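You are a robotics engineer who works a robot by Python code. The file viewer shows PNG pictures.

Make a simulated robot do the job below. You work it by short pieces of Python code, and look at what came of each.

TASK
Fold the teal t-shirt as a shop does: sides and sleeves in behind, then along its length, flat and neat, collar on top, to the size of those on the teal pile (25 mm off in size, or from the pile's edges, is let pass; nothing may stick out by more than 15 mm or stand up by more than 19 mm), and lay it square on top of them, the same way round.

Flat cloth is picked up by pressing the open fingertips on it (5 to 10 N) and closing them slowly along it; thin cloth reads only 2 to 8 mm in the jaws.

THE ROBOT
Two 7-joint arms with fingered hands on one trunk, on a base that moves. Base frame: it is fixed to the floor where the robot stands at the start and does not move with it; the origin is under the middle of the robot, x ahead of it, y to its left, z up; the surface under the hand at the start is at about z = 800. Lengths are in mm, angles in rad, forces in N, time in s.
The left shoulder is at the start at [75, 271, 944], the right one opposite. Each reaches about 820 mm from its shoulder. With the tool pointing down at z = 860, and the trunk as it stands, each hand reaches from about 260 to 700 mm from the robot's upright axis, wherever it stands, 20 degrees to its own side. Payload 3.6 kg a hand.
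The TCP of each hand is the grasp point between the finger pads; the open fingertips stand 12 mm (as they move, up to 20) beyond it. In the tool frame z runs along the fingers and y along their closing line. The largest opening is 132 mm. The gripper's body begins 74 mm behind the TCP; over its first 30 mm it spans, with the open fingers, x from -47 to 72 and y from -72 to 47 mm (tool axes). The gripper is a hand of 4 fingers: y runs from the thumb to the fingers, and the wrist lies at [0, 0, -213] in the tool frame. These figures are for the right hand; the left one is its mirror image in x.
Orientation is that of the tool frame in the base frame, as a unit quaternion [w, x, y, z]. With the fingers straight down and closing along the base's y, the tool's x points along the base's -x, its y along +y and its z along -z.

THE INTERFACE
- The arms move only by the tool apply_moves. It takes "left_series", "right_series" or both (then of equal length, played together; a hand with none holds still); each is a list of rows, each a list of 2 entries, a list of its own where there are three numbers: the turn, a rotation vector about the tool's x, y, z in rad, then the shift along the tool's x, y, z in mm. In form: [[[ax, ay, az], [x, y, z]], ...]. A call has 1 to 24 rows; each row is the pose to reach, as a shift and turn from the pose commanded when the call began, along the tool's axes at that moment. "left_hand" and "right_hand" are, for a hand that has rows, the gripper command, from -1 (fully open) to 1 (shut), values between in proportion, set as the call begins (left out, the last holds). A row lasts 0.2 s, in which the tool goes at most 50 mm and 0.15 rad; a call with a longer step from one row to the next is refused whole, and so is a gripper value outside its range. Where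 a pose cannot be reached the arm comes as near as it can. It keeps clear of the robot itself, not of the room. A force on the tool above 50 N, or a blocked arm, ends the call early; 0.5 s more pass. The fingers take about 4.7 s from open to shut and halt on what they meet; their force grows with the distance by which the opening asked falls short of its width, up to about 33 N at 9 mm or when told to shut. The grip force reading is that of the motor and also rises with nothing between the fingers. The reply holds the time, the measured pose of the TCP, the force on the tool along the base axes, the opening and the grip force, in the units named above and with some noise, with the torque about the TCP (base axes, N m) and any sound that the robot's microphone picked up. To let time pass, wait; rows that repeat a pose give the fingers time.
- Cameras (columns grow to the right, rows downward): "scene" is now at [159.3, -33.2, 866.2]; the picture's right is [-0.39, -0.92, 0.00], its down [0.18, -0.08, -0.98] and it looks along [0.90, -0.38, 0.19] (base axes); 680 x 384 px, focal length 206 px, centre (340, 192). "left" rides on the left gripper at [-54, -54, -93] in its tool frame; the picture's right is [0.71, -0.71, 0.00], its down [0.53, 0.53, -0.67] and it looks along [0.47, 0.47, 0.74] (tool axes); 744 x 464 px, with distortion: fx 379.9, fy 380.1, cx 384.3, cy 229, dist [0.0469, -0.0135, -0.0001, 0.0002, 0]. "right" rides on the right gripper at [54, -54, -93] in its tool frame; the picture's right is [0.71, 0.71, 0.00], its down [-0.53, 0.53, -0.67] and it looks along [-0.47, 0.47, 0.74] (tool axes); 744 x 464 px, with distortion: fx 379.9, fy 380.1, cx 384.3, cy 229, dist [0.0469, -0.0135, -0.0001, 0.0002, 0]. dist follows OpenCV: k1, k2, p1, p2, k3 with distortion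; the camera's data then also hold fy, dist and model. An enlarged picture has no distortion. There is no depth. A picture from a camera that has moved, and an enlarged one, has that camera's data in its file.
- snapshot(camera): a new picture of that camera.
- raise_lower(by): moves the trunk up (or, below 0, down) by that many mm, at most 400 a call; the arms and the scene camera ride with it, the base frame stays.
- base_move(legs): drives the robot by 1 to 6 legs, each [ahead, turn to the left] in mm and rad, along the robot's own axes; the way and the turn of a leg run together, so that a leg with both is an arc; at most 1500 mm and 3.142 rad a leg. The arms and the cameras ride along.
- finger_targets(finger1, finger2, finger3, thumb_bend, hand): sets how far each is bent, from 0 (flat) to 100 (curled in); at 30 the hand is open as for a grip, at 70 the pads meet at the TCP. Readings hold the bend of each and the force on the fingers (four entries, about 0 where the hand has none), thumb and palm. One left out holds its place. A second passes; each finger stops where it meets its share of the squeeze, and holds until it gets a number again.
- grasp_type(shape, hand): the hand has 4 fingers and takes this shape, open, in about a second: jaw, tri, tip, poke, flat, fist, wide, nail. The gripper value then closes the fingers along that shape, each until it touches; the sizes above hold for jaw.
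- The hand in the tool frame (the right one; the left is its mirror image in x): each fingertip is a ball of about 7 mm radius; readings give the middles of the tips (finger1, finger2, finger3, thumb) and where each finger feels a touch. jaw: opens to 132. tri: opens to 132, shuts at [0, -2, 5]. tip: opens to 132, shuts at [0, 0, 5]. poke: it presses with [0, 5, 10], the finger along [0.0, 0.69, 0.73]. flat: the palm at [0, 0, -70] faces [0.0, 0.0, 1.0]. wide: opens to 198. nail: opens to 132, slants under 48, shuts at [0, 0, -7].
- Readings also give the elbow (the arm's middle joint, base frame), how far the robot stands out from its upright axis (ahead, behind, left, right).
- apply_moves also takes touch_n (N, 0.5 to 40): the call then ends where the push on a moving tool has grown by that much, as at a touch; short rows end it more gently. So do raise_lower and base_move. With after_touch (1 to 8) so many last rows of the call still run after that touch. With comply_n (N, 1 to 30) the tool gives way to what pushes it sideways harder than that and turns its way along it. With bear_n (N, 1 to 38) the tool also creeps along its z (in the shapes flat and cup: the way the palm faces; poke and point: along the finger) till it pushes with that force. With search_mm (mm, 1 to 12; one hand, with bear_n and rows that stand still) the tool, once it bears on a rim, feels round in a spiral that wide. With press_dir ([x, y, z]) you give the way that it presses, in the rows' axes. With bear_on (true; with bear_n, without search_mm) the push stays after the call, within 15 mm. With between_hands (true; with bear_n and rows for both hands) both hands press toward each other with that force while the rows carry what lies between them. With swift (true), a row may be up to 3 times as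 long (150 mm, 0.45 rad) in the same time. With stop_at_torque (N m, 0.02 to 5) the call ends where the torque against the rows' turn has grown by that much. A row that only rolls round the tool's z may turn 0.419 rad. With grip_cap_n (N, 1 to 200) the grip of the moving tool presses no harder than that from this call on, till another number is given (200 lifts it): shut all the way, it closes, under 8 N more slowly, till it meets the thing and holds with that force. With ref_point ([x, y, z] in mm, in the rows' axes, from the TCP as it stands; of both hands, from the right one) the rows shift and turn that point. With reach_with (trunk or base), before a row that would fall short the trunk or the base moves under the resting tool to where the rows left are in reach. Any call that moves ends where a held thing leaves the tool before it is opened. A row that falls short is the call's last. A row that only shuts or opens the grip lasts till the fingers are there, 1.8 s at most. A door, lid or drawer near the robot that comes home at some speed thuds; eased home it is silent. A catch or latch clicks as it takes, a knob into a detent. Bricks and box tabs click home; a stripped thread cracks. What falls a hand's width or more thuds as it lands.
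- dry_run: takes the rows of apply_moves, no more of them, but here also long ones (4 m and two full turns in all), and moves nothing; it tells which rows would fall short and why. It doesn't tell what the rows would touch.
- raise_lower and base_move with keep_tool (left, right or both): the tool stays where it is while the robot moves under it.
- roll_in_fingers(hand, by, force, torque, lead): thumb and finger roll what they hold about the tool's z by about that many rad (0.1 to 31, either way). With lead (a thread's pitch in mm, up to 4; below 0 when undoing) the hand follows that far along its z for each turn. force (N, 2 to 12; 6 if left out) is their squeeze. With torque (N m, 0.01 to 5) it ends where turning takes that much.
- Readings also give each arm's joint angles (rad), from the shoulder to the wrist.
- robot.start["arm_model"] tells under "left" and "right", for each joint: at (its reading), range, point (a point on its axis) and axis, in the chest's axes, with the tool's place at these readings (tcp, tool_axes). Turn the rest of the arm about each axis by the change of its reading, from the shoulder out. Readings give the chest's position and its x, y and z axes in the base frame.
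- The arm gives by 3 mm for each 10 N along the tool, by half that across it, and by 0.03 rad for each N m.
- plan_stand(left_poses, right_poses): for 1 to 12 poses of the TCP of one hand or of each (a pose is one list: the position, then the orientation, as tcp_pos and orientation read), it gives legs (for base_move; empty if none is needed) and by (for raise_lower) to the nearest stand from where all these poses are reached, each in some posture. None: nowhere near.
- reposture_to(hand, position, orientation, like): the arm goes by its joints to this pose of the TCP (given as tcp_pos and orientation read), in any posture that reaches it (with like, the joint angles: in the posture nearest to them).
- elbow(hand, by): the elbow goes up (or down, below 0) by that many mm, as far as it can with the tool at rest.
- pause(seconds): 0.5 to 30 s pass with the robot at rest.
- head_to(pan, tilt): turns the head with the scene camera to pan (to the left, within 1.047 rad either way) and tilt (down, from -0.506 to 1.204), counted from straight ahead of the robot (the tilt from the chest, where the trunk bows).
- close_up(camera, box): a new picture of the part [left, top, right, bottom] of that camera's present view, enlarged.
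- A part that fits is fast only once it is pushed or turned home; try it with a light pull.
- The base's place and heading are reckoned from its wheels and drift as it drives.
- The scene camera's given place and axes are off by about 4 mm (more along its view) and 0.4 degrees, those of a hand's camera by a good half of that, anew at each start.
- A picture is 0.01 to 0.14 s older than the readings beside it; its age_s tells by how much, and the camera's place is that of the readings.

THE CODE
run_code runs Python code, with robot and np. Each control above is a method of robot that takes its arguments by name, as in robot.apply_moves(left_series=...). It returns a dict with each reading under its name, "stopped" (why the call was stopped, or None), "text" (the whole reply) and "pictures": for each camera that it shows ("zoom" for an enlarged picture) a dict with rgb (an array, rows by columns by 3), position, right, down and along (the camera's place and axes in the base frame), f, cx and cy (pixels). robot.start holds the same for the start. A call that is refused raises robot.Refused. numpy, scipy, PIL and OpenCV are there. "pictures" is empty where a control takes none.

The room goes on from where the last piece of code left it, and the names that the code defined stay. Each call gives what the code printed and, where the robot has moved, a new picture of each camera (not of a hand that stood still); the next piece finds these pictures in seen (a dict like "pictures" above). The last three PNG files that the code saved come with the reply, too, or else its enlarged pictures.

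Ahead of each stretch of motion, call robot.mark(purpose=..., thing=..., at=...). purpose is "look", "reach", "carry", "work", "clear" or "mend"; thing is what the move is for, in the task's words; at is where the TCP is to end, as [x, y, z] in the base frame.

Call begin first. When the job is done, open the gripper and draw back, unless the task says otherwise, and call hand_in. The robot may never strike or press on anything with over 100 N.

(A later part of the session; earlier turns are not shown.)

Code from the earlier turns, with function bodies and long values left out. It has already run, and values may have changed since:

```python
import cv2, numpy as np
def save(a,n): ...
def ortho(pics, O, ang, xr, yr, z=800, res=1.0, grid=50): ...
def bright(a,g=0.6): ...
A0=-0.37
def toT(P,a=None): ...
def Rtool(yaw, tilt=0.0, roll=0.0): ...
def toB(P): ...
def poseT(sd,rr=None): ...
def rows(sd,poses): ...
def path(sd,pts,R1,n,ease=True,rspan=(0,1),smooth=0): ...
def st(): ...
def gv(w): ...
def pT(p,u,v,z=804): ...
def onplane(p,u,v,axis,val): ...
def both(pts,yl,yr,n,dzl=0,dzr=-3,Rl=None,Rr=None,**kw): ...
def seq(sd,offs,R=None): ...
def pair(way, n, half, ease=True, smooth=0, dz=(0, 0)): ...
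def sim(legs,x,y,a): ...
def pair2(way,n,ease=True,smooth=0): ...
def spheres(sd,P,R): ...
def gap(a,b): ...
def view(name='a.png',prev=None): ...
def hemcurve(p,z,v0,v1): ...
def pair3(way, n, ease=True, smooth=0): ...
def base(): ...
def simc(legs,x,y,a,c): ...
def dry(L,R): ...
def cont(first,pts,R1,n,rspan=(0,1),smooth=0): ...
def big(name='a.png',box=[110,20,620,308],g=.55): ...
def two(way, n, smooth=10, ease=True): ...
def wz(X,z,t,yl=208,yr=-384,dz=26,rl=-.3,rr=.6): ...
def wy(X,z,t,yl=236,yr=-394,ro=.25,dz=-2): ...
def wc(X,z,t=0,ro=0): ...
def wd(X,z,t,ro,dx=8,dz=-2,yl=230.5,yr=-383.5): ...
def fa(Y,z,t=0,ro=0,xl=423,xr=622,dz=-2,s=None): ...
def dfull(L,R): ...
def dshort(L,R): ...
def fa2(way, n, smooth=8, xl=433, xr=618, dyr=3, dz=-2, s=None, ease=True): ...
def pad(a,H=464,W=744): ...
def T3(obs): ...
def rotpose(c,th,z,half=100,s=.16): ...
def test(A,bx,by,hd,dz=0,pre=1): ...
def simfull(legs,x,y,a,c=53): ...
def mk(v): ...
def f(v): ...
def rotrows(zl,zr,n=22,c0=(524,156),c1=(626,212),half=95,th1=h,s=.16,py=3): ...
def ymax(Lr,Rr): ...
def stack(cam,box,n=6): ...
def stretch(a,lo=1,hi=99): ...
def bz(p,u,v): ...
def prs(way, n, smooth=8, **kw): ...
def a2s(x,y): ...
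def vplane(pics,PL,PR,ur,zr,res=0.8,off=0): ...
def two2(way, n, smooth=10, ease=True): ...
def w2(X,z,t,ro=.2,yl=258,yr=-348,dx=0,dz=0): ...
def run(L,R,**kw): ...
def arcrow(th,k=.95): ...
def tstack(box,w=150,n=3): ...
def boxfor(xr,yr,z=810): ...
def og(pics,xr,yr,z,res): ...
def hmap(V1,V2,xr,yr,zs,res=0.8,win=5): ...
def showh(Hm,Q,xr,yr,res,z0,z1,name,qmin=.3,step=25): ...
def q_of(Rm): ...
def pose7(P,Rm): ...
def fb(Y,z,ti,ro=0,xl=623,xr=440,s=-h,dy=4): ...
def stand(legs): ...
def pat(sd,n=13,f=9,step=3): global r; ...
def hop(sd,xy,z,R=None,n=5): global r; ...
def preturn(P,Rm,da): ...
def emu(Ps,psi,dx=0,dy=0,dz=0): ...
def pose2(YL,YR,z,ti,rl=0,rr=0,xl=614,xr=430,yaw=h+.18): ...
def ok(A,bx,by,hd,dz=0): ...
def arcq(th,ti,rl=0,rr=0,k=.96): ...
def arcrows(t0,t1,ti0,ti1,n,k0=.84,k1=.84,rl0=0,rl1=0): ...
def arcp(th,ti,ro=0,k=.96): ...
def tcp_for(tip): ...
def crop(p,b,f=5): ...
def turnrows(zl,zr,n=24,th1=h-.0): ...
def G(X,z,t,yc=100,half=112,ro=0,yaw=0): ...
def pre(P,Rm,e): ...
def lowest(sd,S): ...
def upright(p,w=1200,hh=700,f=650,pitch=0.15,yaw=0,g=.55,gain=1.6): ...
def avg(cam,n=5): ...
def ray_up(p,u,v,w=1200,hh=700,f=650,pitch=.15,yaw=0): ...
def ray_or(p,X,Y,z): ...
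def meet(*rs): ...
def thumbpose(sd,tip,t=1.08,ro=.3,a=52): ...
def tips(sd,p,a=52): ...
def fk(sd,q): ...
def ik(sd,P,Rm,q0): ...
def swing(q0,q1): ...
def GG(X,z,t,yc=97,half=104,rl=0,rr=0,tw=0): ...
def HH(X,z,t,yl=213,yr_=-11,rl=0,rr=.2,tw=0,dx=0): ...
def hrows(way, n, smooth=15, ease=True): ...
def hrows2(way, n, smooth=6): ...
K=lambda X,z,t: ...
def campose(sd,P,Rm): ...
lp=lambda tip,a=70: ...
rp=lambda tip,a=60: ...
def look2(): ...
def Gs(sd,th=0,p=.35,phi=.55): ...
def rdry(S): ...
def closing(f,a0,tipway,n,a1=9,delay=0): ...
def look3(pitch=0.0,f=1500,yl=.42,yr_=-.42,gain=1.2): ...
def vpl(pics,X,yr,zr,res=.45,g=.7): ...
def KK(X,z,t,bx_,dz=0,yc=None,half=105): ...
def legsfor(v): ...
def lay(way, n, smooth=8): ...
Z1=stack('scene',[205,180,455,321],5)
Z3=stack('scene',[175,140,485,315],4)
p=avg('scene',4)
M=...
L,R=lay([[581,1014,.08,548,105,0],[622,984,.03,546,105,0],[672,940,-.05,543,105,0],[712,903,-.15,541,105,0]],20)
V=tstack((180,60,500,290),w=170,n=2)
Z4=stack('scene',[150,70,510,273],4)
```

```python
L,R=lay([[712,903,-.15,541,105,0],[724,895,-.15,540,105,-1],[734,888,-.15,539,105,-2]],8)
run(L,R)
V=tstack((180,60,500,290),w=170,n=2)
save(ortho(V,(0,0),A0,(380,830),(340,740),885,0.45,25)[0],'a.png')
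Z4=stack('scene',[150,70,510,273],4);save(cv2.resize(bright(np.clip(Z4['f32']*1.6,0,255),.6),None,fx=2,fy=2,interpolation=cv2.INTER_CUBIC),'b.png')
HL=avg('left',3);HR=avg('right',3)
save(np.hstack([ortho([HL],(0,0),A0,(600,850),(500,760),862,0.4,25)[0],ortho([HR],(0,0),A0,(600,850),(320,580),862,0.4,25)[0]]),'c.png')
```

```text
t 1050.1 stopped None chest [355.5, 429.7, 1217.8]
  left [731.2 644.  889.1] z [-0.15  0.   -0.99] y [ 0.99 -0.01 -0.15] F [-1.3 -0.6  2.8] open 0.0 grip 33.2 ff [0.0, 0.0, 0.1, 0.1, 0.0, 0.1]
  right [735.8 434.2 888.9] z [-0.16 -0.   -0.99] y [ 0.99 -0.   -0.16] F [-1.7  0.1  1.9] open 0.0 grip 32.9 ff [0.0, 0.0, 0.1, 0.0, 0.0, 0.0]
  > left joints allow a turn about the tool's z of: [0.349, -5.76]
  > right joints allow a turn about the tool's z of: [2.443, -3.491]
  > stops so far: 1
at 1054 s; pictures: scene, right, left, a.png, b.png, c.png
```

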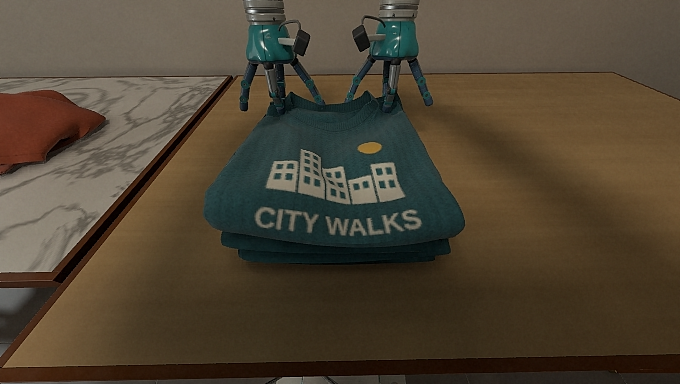

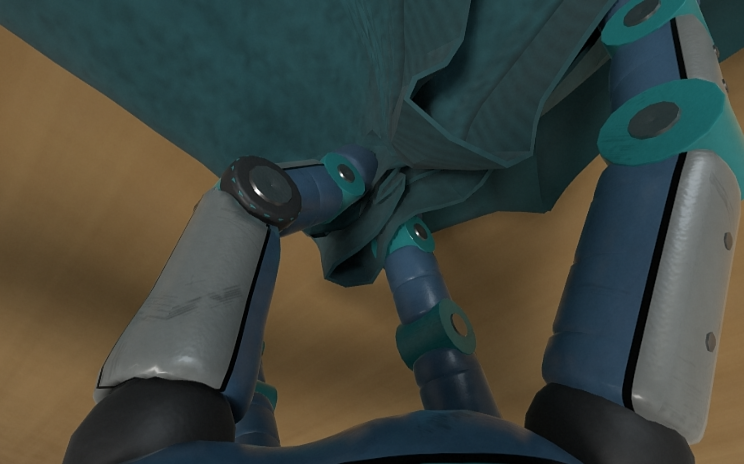

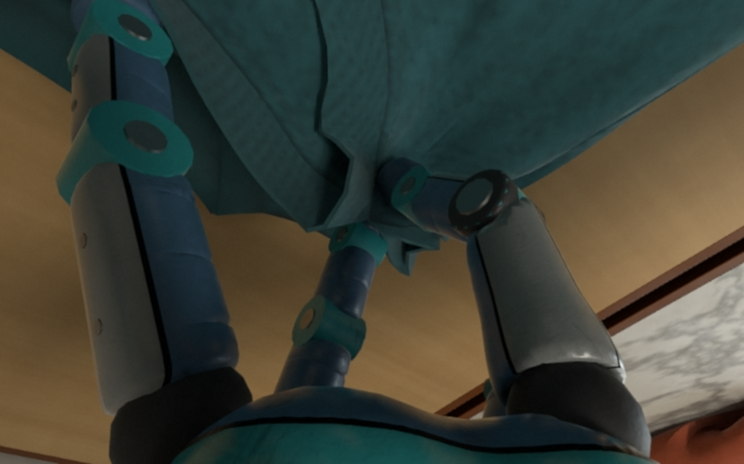

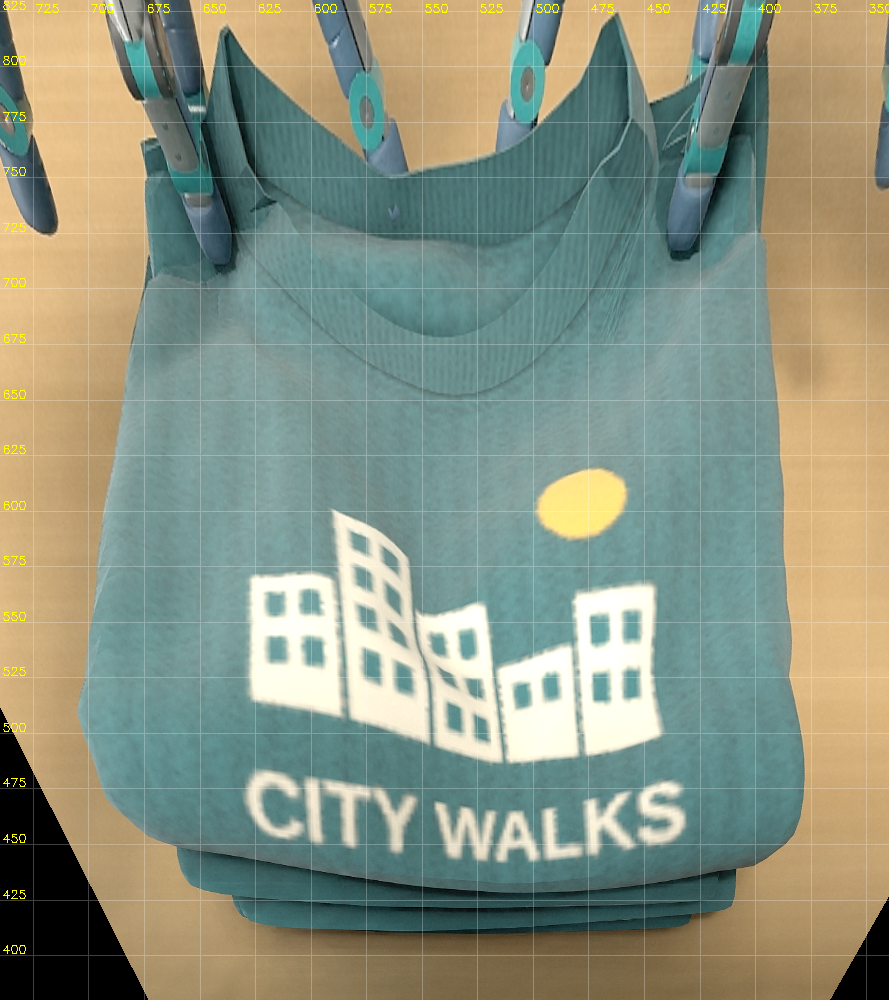

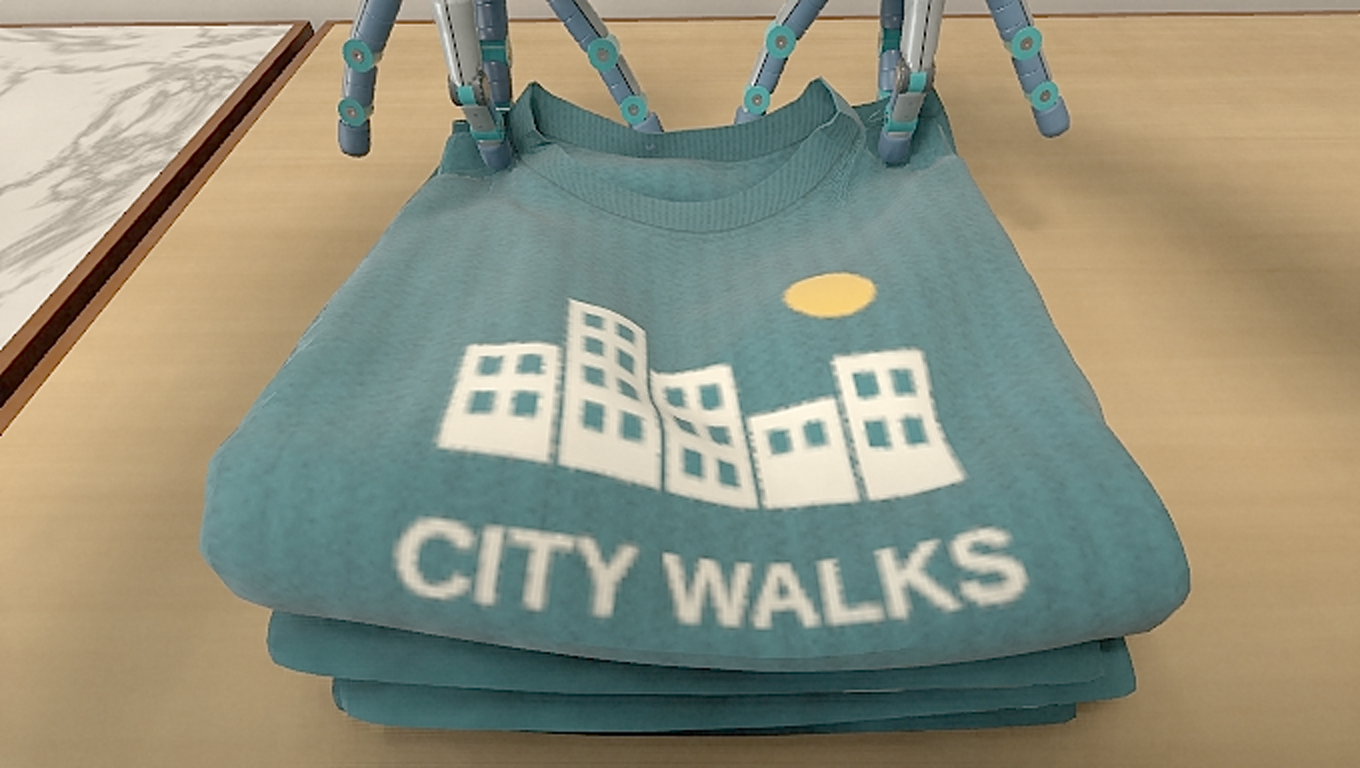

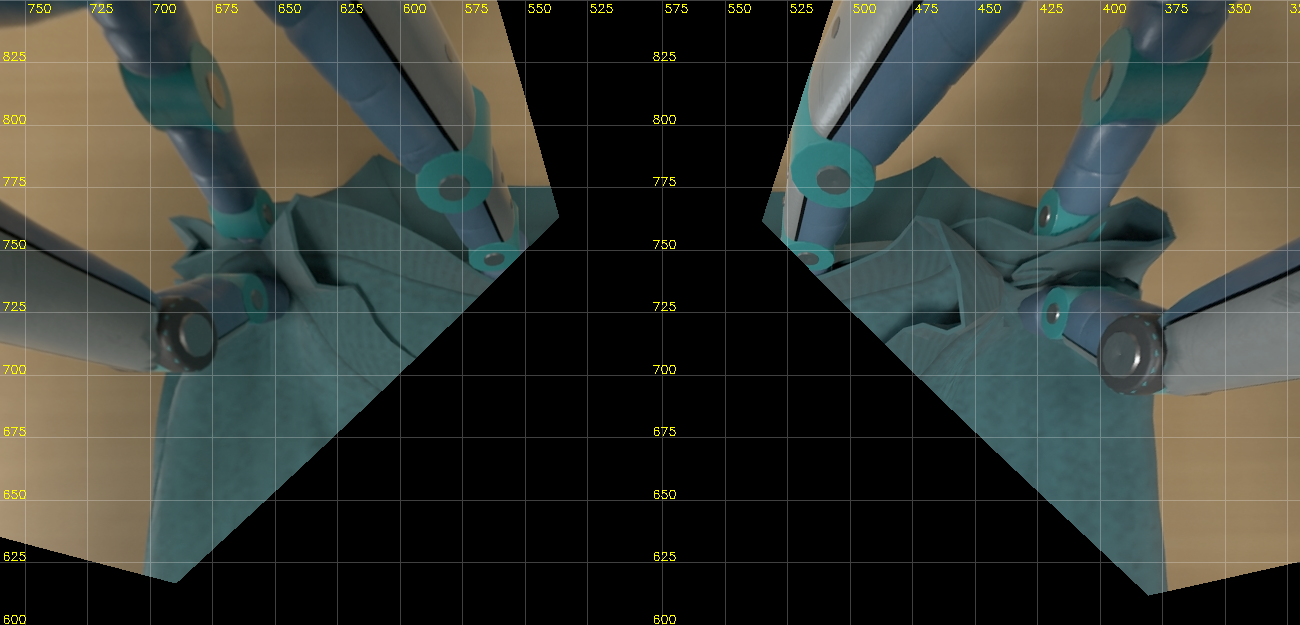

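```python
robot.mark(purpose='look',thing='folded t-shirt on the pile',at=toB([733,539,889]).round().tolist())
def grab(xr=(400,800),yr=(350,730),z=870,w=170,n=3): return tstack(boxfor(xr,yr,z),w=w,n=n)
r=robot.head_to(pan=0.5,tilt=0.85);VA=grab();print(toT(VA[0]['position']),len(VA))
r=robot.head_to(pan=-0.5,tilt=0.85);VB=grab();print(toT(VB[0]['position']),len(VB))
xr,yr=(410,790),(360,720)
Hm,Q=hmap(VA,VB,xr,yr,np.arange(835,935,1.5));showh(Hm,Q,xr,yr,.8,858,918,'h.png')
save(np.hstack([ortho(V_,(0,0),A0,(400,800),(350,730),880,0.55,25)[0] for V_ in (VA,VB)]),'a.png')
```

```text
[ 318.80489062  565.98658263 1089.8       ] 12
[ 318.60270538  490.18368611 1089.8       ] 12
at 1064 s; pictures: scene, h.png, a.png
```

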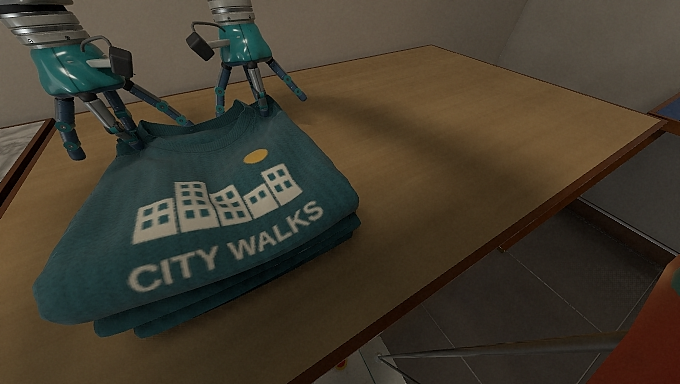

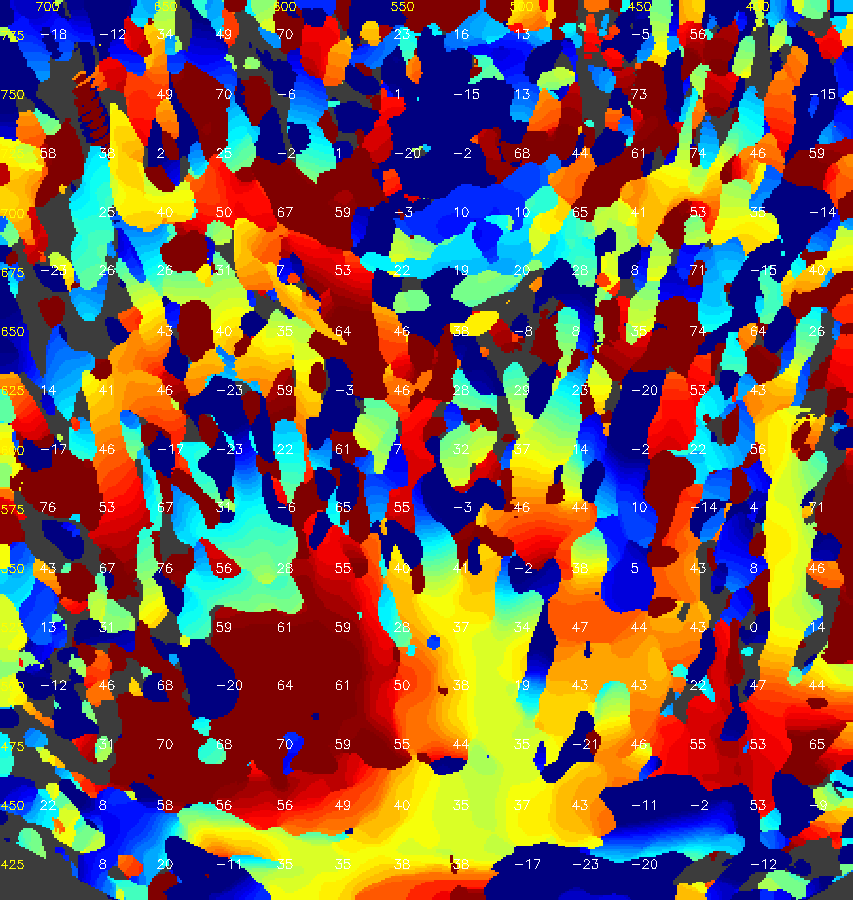

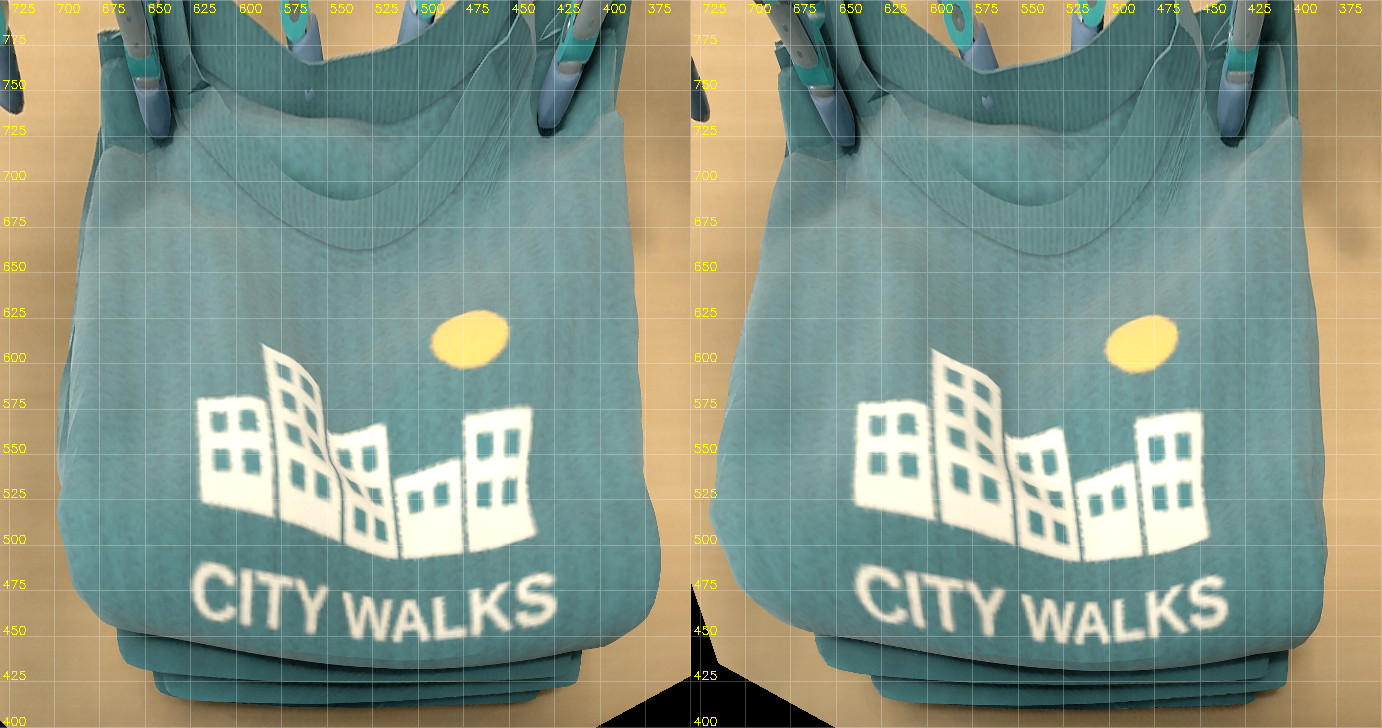

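```python
r=robot.head_to(pan=0,tilt=0.85)
robot.mark(purpose='clear',thing='folded t-shirt on the pile',at=toB([790,539,925]).round().tolist())
L,R=lay([[733.5,889,-.155,539,105,-2],[750,891,-.1,539,105,-1],[775,891,0,539,107,0],[790,896,.08,539,110,0],[795,930,.15,539,115,0]],16,smooth=4)
print(dshort(L,R))
r=robot.finger_targets(finger2=50,hand='left');r=robot.finger_targets(finger2=50,hand='right');st()
print(r['left_fingertips'],r['right_fingertips'])
```

```text
every row is in reach
t 1071.6 stopped None chest [356.3, 428.7, 1217.6]
  left [732.5 643.9 888.2] z [-0.15  0.   -0.99] y [ 0.99 -0.01 -0.15] F [ 0.5 -0.5  0. ] open 73.6 grip 0.0 ff [0.0, 0.1, 0.1, 0.0, 0.0, 0.0]
  right [736.2 433.4 887.8] z [-0.15  0.01 -0.99] y [ 0.99 -0.   -0.15] F [ 0.4 -0.  -0.5] open 69.7 grip 0.0 ff [0.1, 0.0, 0.0, 0.0, 0.0, 0.0]
  > stops so far: 1
[[-79.3, 0.1, 3.2], [-0.6, 39.4, 6.4], [75.7, -1.0, 3.5], [-0.1, 26.6, -26.4]] [[74.8, 0.1, 4.0], [-0.3, 44.9, 13.6], [-85.2, 0.5, -0.6], [-0.5, 26.3, -26.4]]
at 1072 s; pictures: scene, right, left
```

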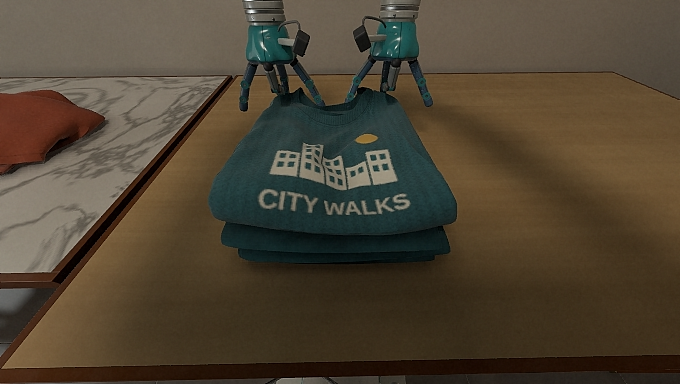

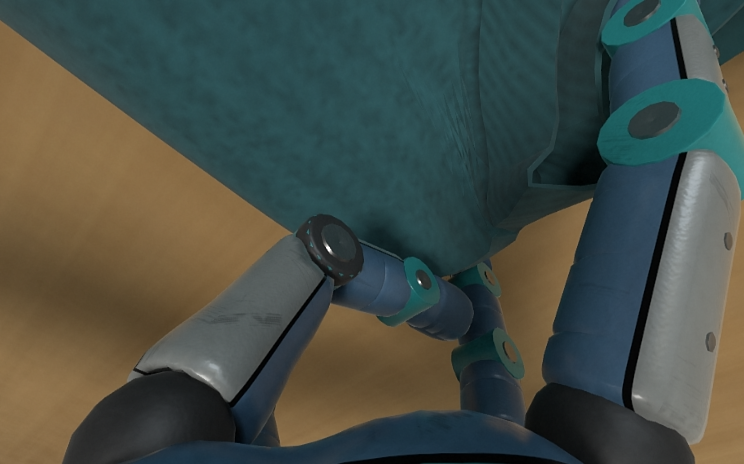

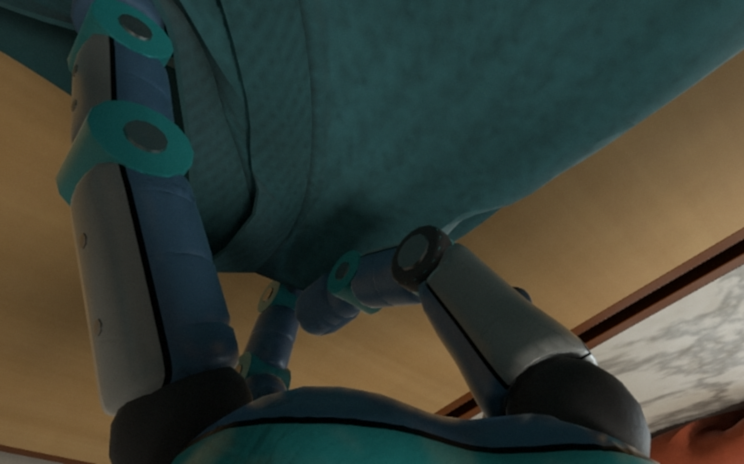

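```python
V=tstack((180,60,500,290),w=170,n=2)
save(ortho(V,(0,0),A0,(380,830),(340,740),885,0.45,25)[0],'a.png')
Z4=stack('scene',[190,60,490,229],4);save(cv2.resize(bright(np.clip(Z4['f32']*1.6,0,255),.6),None,fx=2,fy=2,interpolation=cv2.INTER_CUBIC),'b.png')
HL=avg('left',3);HR=avg('right',3)
save(bright(np.hstack([HL['rgb'],HR['rgb']]),.6),'c.png')
print(r['left_bend'],r['right_bend'])
for sd in('left','right'):
    P,R_=poseT(sd);print([(P+R_@np.array(t)).round().tolist() for t in r[sd+'_fingertips']])
```

```text
[23.0, 50.0, 27.0, 100.0] [28.0, 44.0, 17.0, 91.0]
[[732.0, 565.0, 885.0], [771.0, 643.0, 876.0], [731.0, 720.0, 885.0], [763.0, 644.0, 910.0]]
[[736.0, 508.0, 884.0], [779.0, 433.0, 867.0], [737.0, 348.0, 888.0], [766.0, 433.0, 910.0]]
at 1072 s; pictures: a.png, b.png, c.png
```

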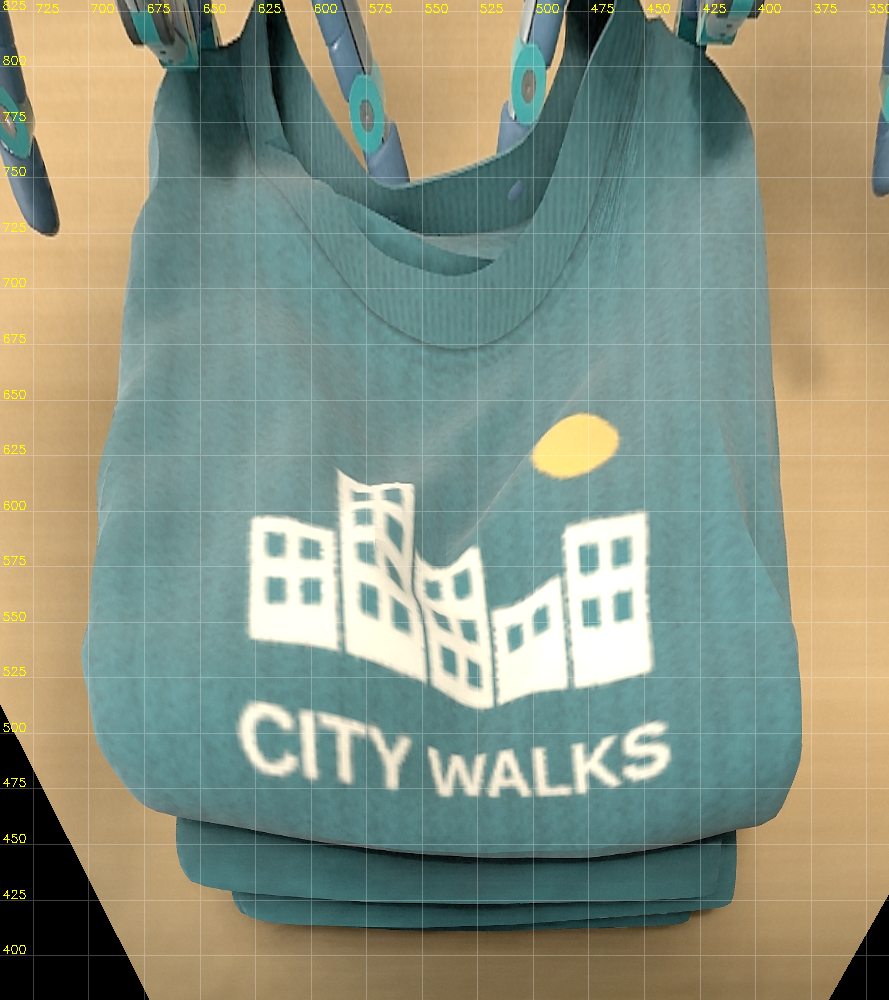

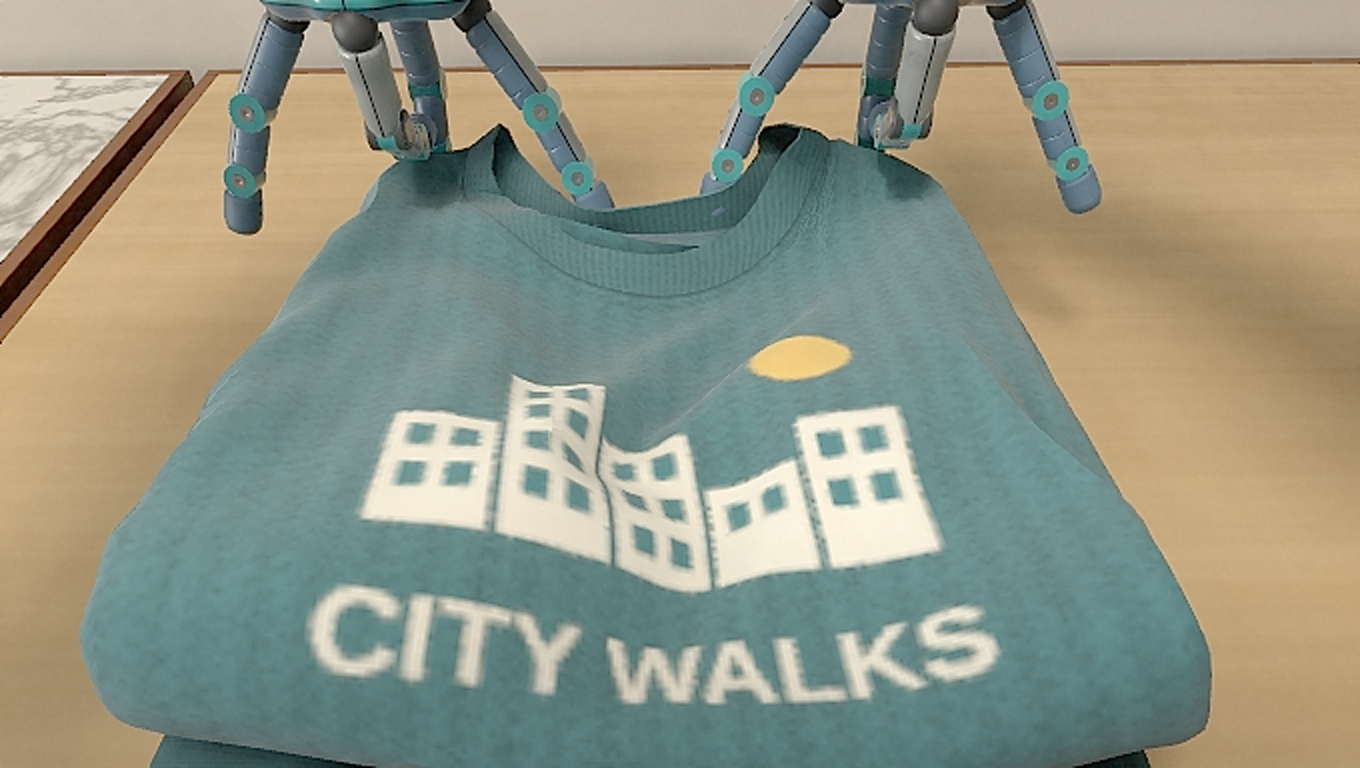

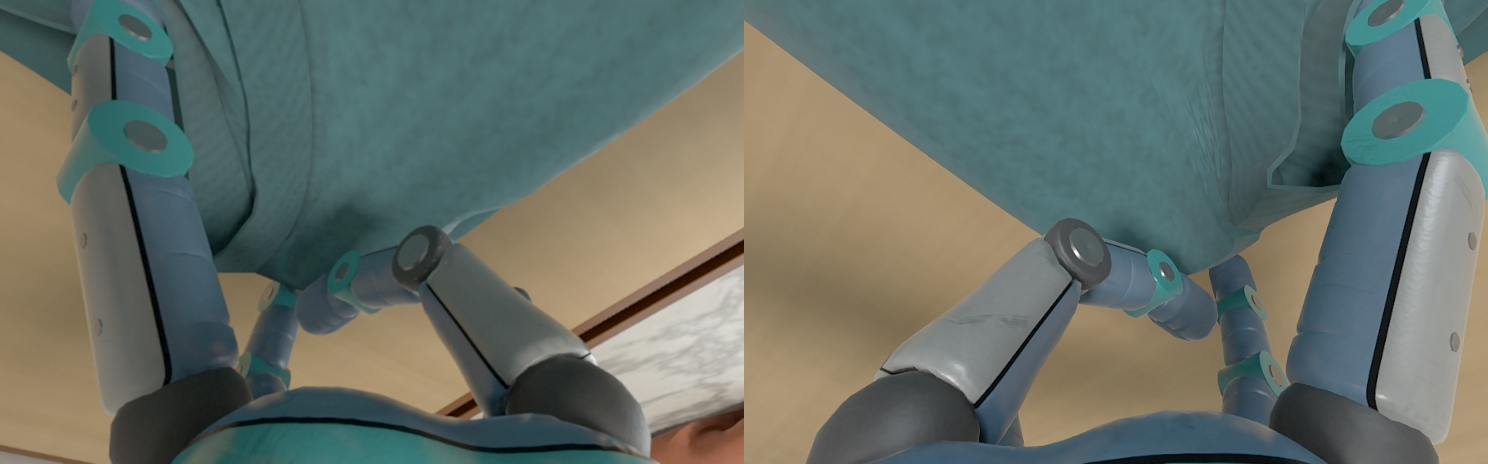

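```python
L,R=lay([[734.3,888,-.15,538.7,105.3,-1.8],[752,895,-.1,538.7,105.3,-1],[772,915,0,538.7,110,0],[770,950,.1,538.7,125,0]],10,smooth=5)
run(L,R)
L,R=lay([[770,950,.1,538.7,125,0],[700,985,.15,538.7,170,0],[600,1000,.2,538.7,215,0]],12,smooth=15)
run(L,R,left_hand=gv(50),right_hand=gv(50))
V=tstack((180,60,500,290),w=170,n=2)
save(ortho(V,(0,0),A0,(380,830),(340,740),885,0.45,25)[0],'a.png')
Z4=stack('scene',[150,70,510,273],4);save(cv2.resize(bright(np.clip(Z4['f32']*1.6,0,255),.6),None,fx=2,fy=2,interpolation=cv2.INTER_CUBIC),'b.png')
```

```text
t 1074.6 stopped None chest [356.4, 428.7, 1217.7]
  left [769.8 663.6 949.7] z [ 0.09  0.   -1.  ] y [1.   0.   0.09] F [ 0.4 -0.7 -0.1] open 73.6 grip 0.1 ff [0.1, 0.0, 0.1, 0.1, 0.0, 0.1]
  right [769.9 414.7 949.7] z [ 0.1  -0.01 -1.  ] y [1.  0.  0.1] F [ 0.4  0.4 -0.4] open 69.8 grip 0.1 ff [0.0, 0.0, 0.0, 0.1, 0.0, 0.1]
  > left joints allow a turn about the tool's z of: [0.524, -5.585]
  > right joints allow a turn about the tool's z of: [2.094, -3.665]
  > stops so far: 1
t 1077.5 stopped None chest [356.1, 428.9, 1217.0]
  left [600.1 753.4 999.6] z [ 0.2  -0.   -0.98] y [0.98 0.   0.2 ] F [ 0.8 -0.8  0.2] open 49.7 grip 0.1 ff [0.1, 0.0, 0.0, 0.0, 0.0, 0.0]
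  right [600.4 322.3 999.2] z [ 0.2   0.   -0.98] y [0.98 0.   0.2 ] F [ 0.6  0.3 -0.5] open 49.7 grip 0.1 ff [0.1, 0.0, 0.1, 0.1, 0.0, 0.0]
  > left joints allow a turn about the tool's z of: [1.222, -4.712]
  > right joints allow a turn about the tool's z of: [1.92, -4.363]
  > stops so far: 1
at 1077 s; pictures: scene, right, left, a.png, b.png
```

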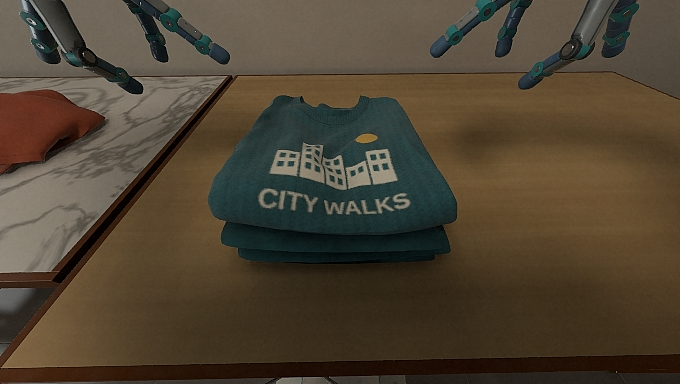

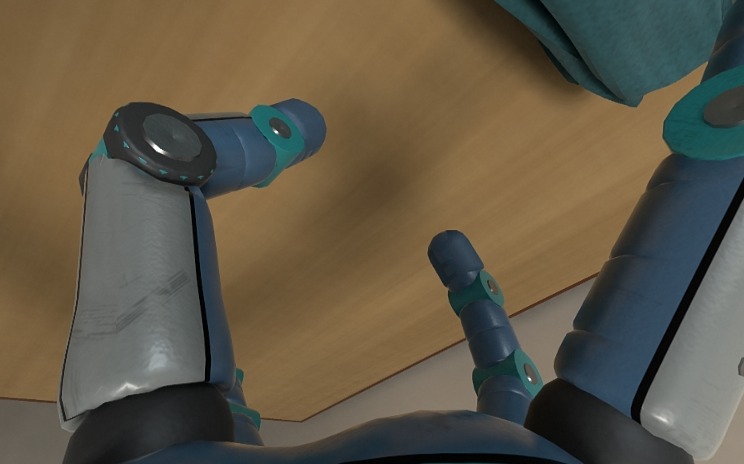

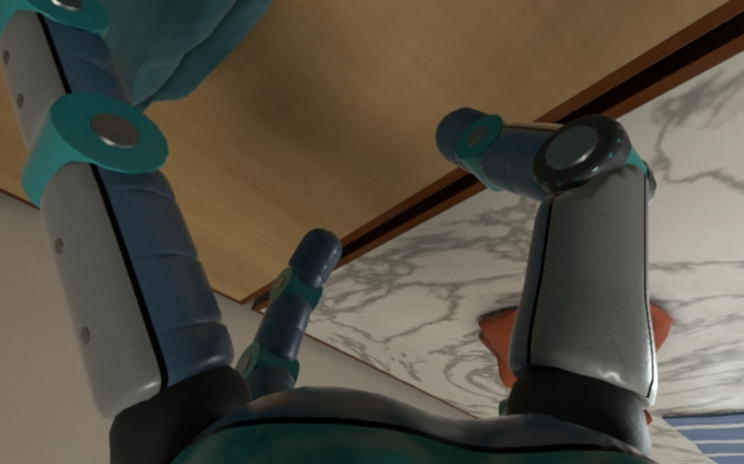

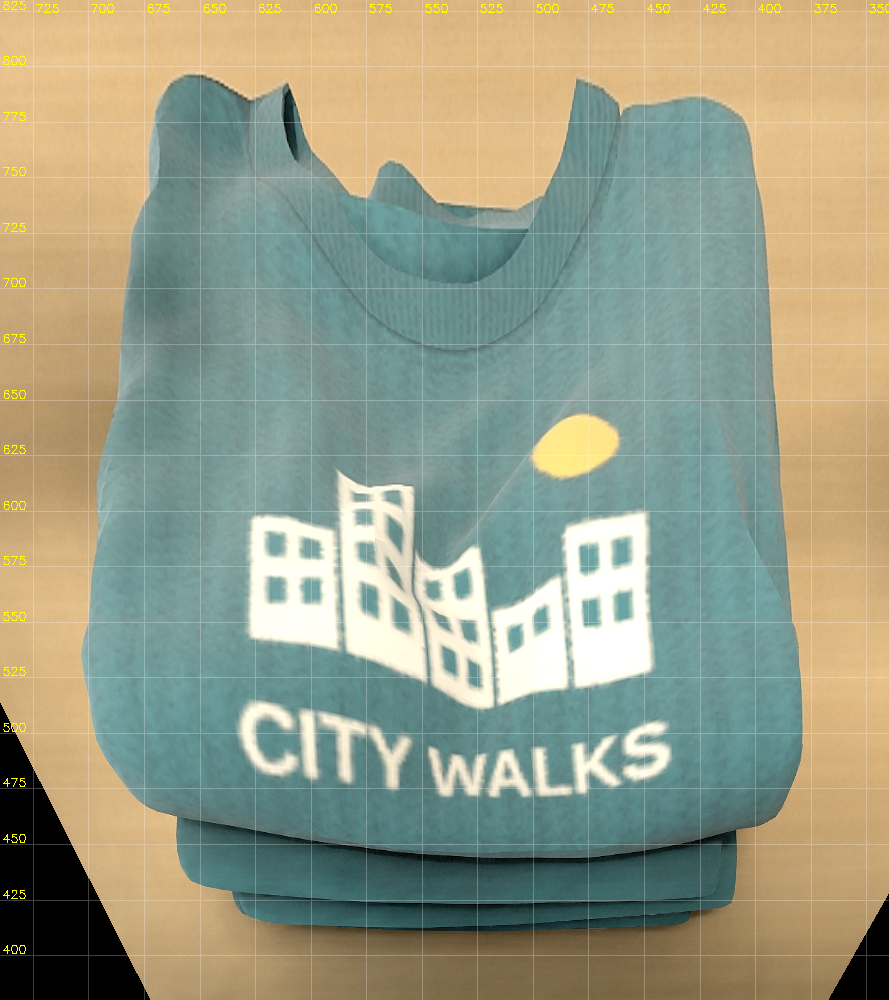

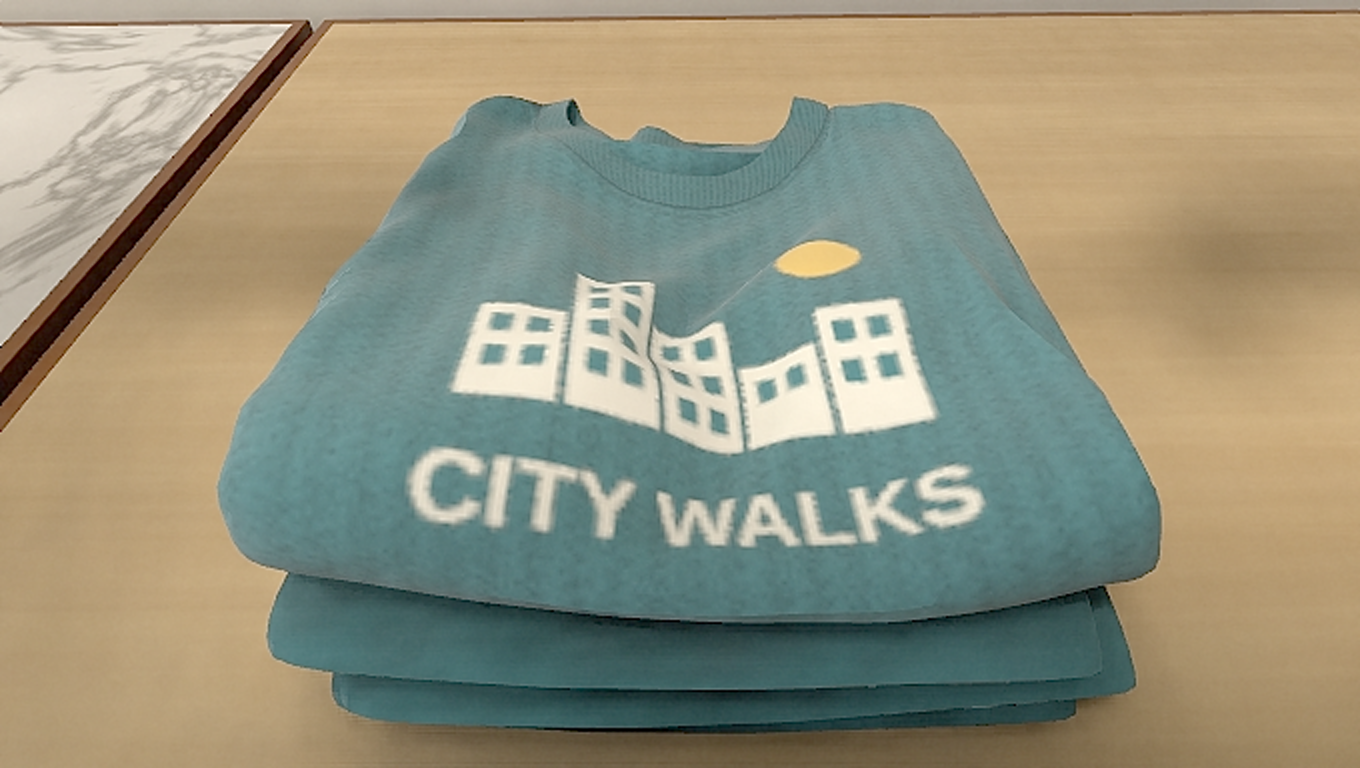

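```python
print(test([(poseT('left'),poseT('right'))],base()[0],base()[1],base()[2],-110))
V1=grab(n=4)
robot.mark(purpose='look',thing='height of the folded t-shirt',at=toB([600,539,1000]).round().tolist())
r=robot.raise_lower(by=-110,keep_tool='both');st();print(r['stands out'])
V2=grab(n=4);print(toT(V1[0]['position']),toT(V2[0]['position']))
xr,yr=(410,810),(360,720)
Hm,Q=hmap(V1,V2,xr,yr,np.arange(835,935,1.0));showh(Hm,Q,xr,yr,.8,858,918,'h.png')
Z5=stack('scene',list(boxfor((420,800),(370,710),870)),4);save(cv2.resize(bright(np.clip(Z5['f32']*1.6,0,255),.6),None,fx=2,fy=2,interpolation=cv2.INTER_CUBIC),'b.png')
```

```text
every row is in reach
t 1079.8 stopped None chest [362.3, 426.4, 1107.8]
  left [ 599.7  752.7 1000.2] z [ 0.21 -0.   -0.98] y [0.98 0.   0.21] F [ 0.5 -0.7  0. ] open 49.7 grip 0.1 ff [0.0, 0.0, 0.0, 0.1, 0.0, 0.0]
  right [599.9 322.8 999.9] z [ 0.21  0.01 -0.98] y [ 0.98 -0.    0.21] F [ 0.5  0.4 -0.6] open 49.7 grip 0.0 ff [0.0, 0.0, 0.0, 0.0, 0.0, 0.0]
  > stops so far: 1
[480.0, 250.0, 520.0, 540.0]
[ 328.84181369  527.94147552 1088.9       ] [329.65999865 528.04430239 977.5       ]
at 1080 s; pictures: scene, h.png, b.png
```

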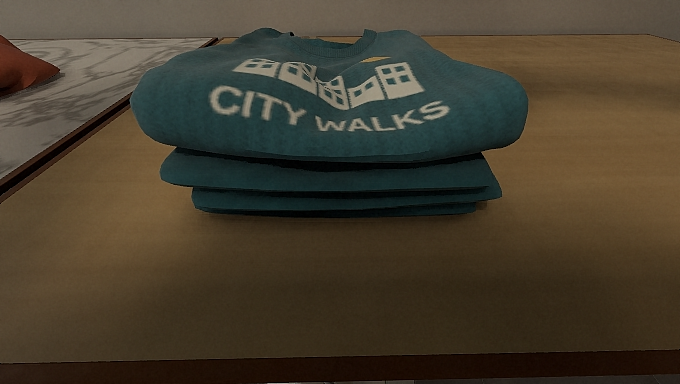

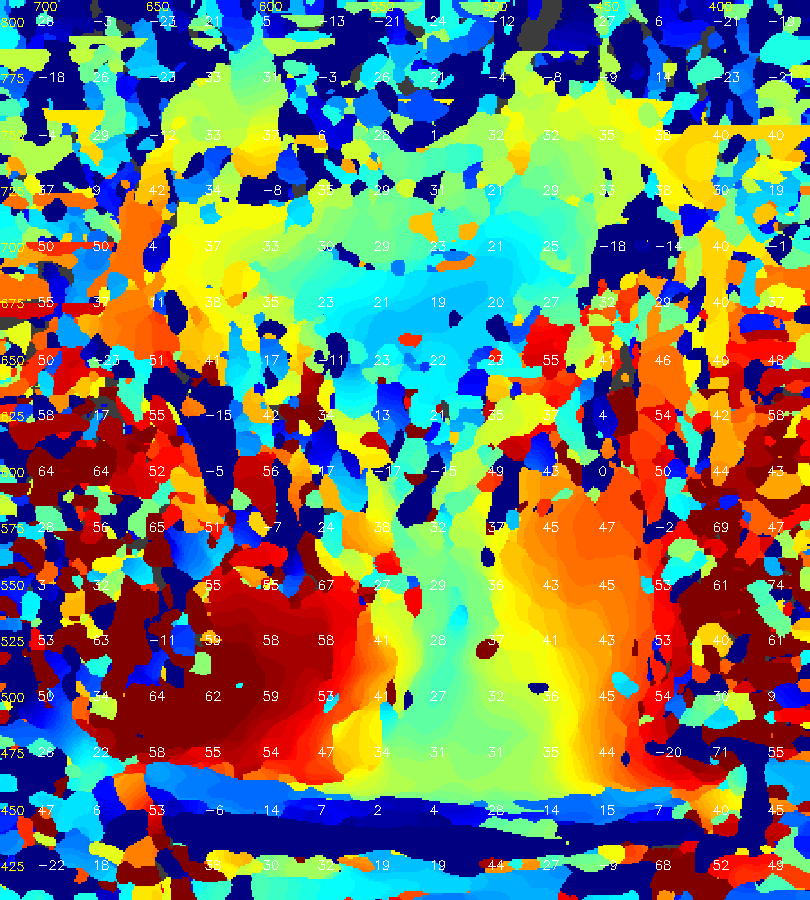

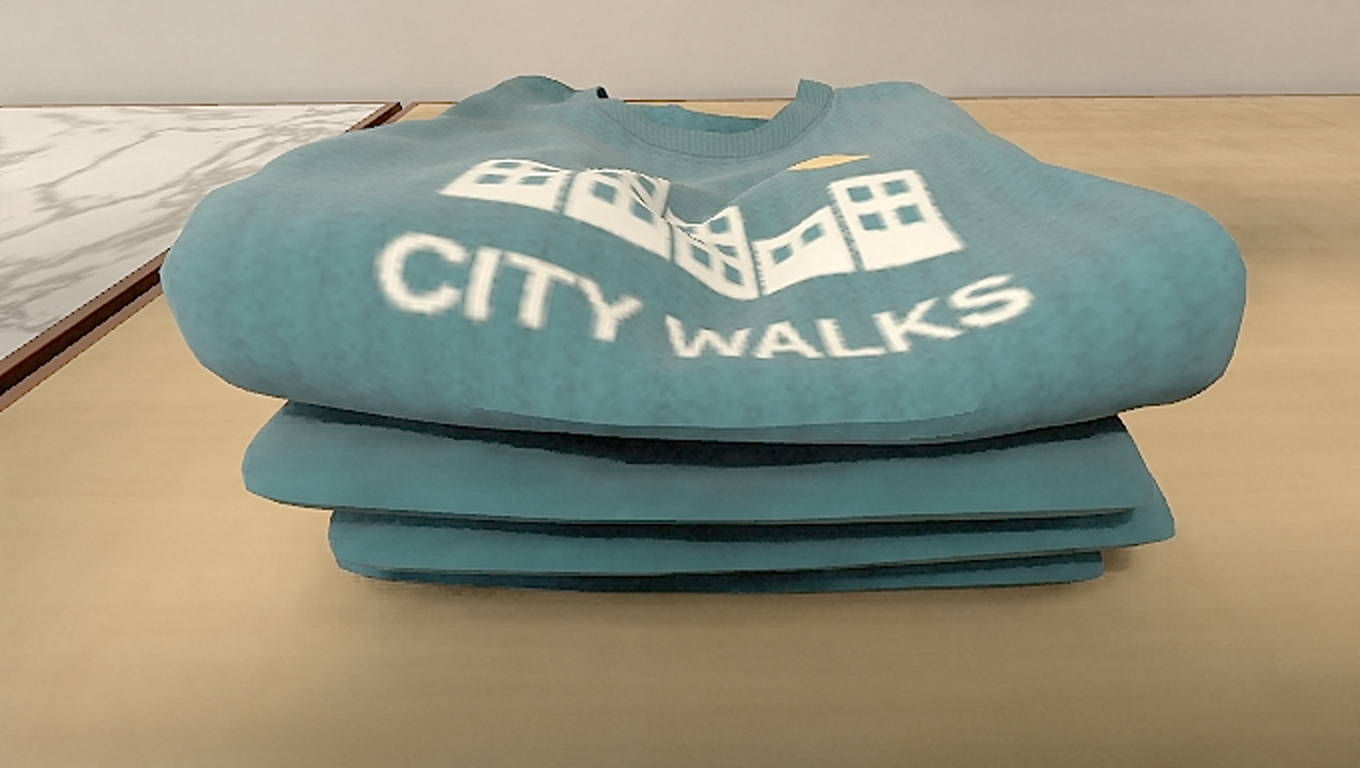

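```python
robot.mark(purpose='work',thing='pat the folded t-shirt flat',at=toB([520,537,880]).round().tolist())
R0=Rtool(0,0)
L=path('left',[[540,660,975],[520,628,945]],R0,10,smooth=15);R=path('right',[[540,415,975],[520,446,945]],R0,10,smooth=15)
print(dshort(L+[(np.array([520,628,875.]),R0)],R+[(np.array([520,446,875.]),R0)]))
r=robot.grasp_type(shape='jaw',hand='left');r=robot.grasp_type(shape='jaw',hand='right')
L=path('left',[[540,660,975],[520,628,945]],R0,12,smooth=15);R=path('right',[[540,415,975],[520,446,945]],R0,12,smooth=15)
run(L,R,left_hand=gv(58),right_hand=gv(58))
print(r['left_fingertips'],r['right_fingertips'])
S=[[0,0,-5*i] for i in range(1,15)]
run(seq('left',S),seq('right',S),touch_n=10)
Z5=stack('scene',list(boxfor((420,800),(370,710),870)),3);save(cv2.resize(bright(np.clip(Z5['f32']*1.6,0,255),.6),None,fx=2,fy=2,interpolation=cv2.INTER_CUBIC),'b.png')
```

```text
every row is in reach
t 1084.5 stopped None chest [362.2, 426.4, 1108.0]
  left [520.4 628.5 944.7] z [-0.01  0.01 -1.  ] y [ 1.    0.   -0.01] F [ 0.8 -0.8 -0.1] open 57.8 grip 0.0 ff [0.0, 0.0, 0.0, 0.0, 0.0, 0.0]
  right [519.6 445.9 945. ] z [ 0.   -0.01 -1.  ] y [1. 0. 0.] F [ 0.6  0.2 -0.6] open 58.0 grip 0.1 ff [0.0, 0.0, 0.1, 0.0, 0.1, 0.0]
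  > left joints allow a turn about the tool's z of: [1.396, -5.585]
  > right joints allow a turn about the tool's z of: [1.396, -4.538]
  > stops so far: 1
[[-34.8, -0.2, 5.5], [-0.4, 34.8, 5.9], [35.2, 0.5, 4.5], [0.4, -35.4, 4.3]] [[34.8, 0.2, 4.5], [0.3, 34.3, 5.1], [-35.3, 0.0, 4.9], [0.0, -34.9, 4.1]]
t 1087.9 stopped stopped in row 14 (left hand): the force on the tool changed by as much as was asked; the commanded pose now lies on the row's line, as far along as the tool got chest [362.3, 426.7, 1107.1]
  left [520.4 627.2 886.4] z [ 0.  0. -1.] y [1. 0. 0.] F [ 0.2 -0.2  6. ] open 56.9 grip 0.1 ff [0.0, 0.1, 0.0, 0.0, 0.0, 0.0]
  right [519.5 445.4 882.3] z [ 0.   -0.01 -1.  ] y [1. 0. 0.] F [0.6 0.  0.7] open 56.8 grip 0.0 ff [0.0, 0.0, 0.0, 0.0, 0.0, 0.1]
  > left joints allow a turn about the tool's z of: [1.396, -5.585]
  > right joints allow a turn about the tool's z of: [1.222, -4.538]
  > stops so far: 1
  > stopped in row 14 (left hand): the force on the tool changed by as much as was asked; the commanded pose now lies on the row's line, as far along as the tool got
at 1088 s; pictures: scene, right, left, b.png
```

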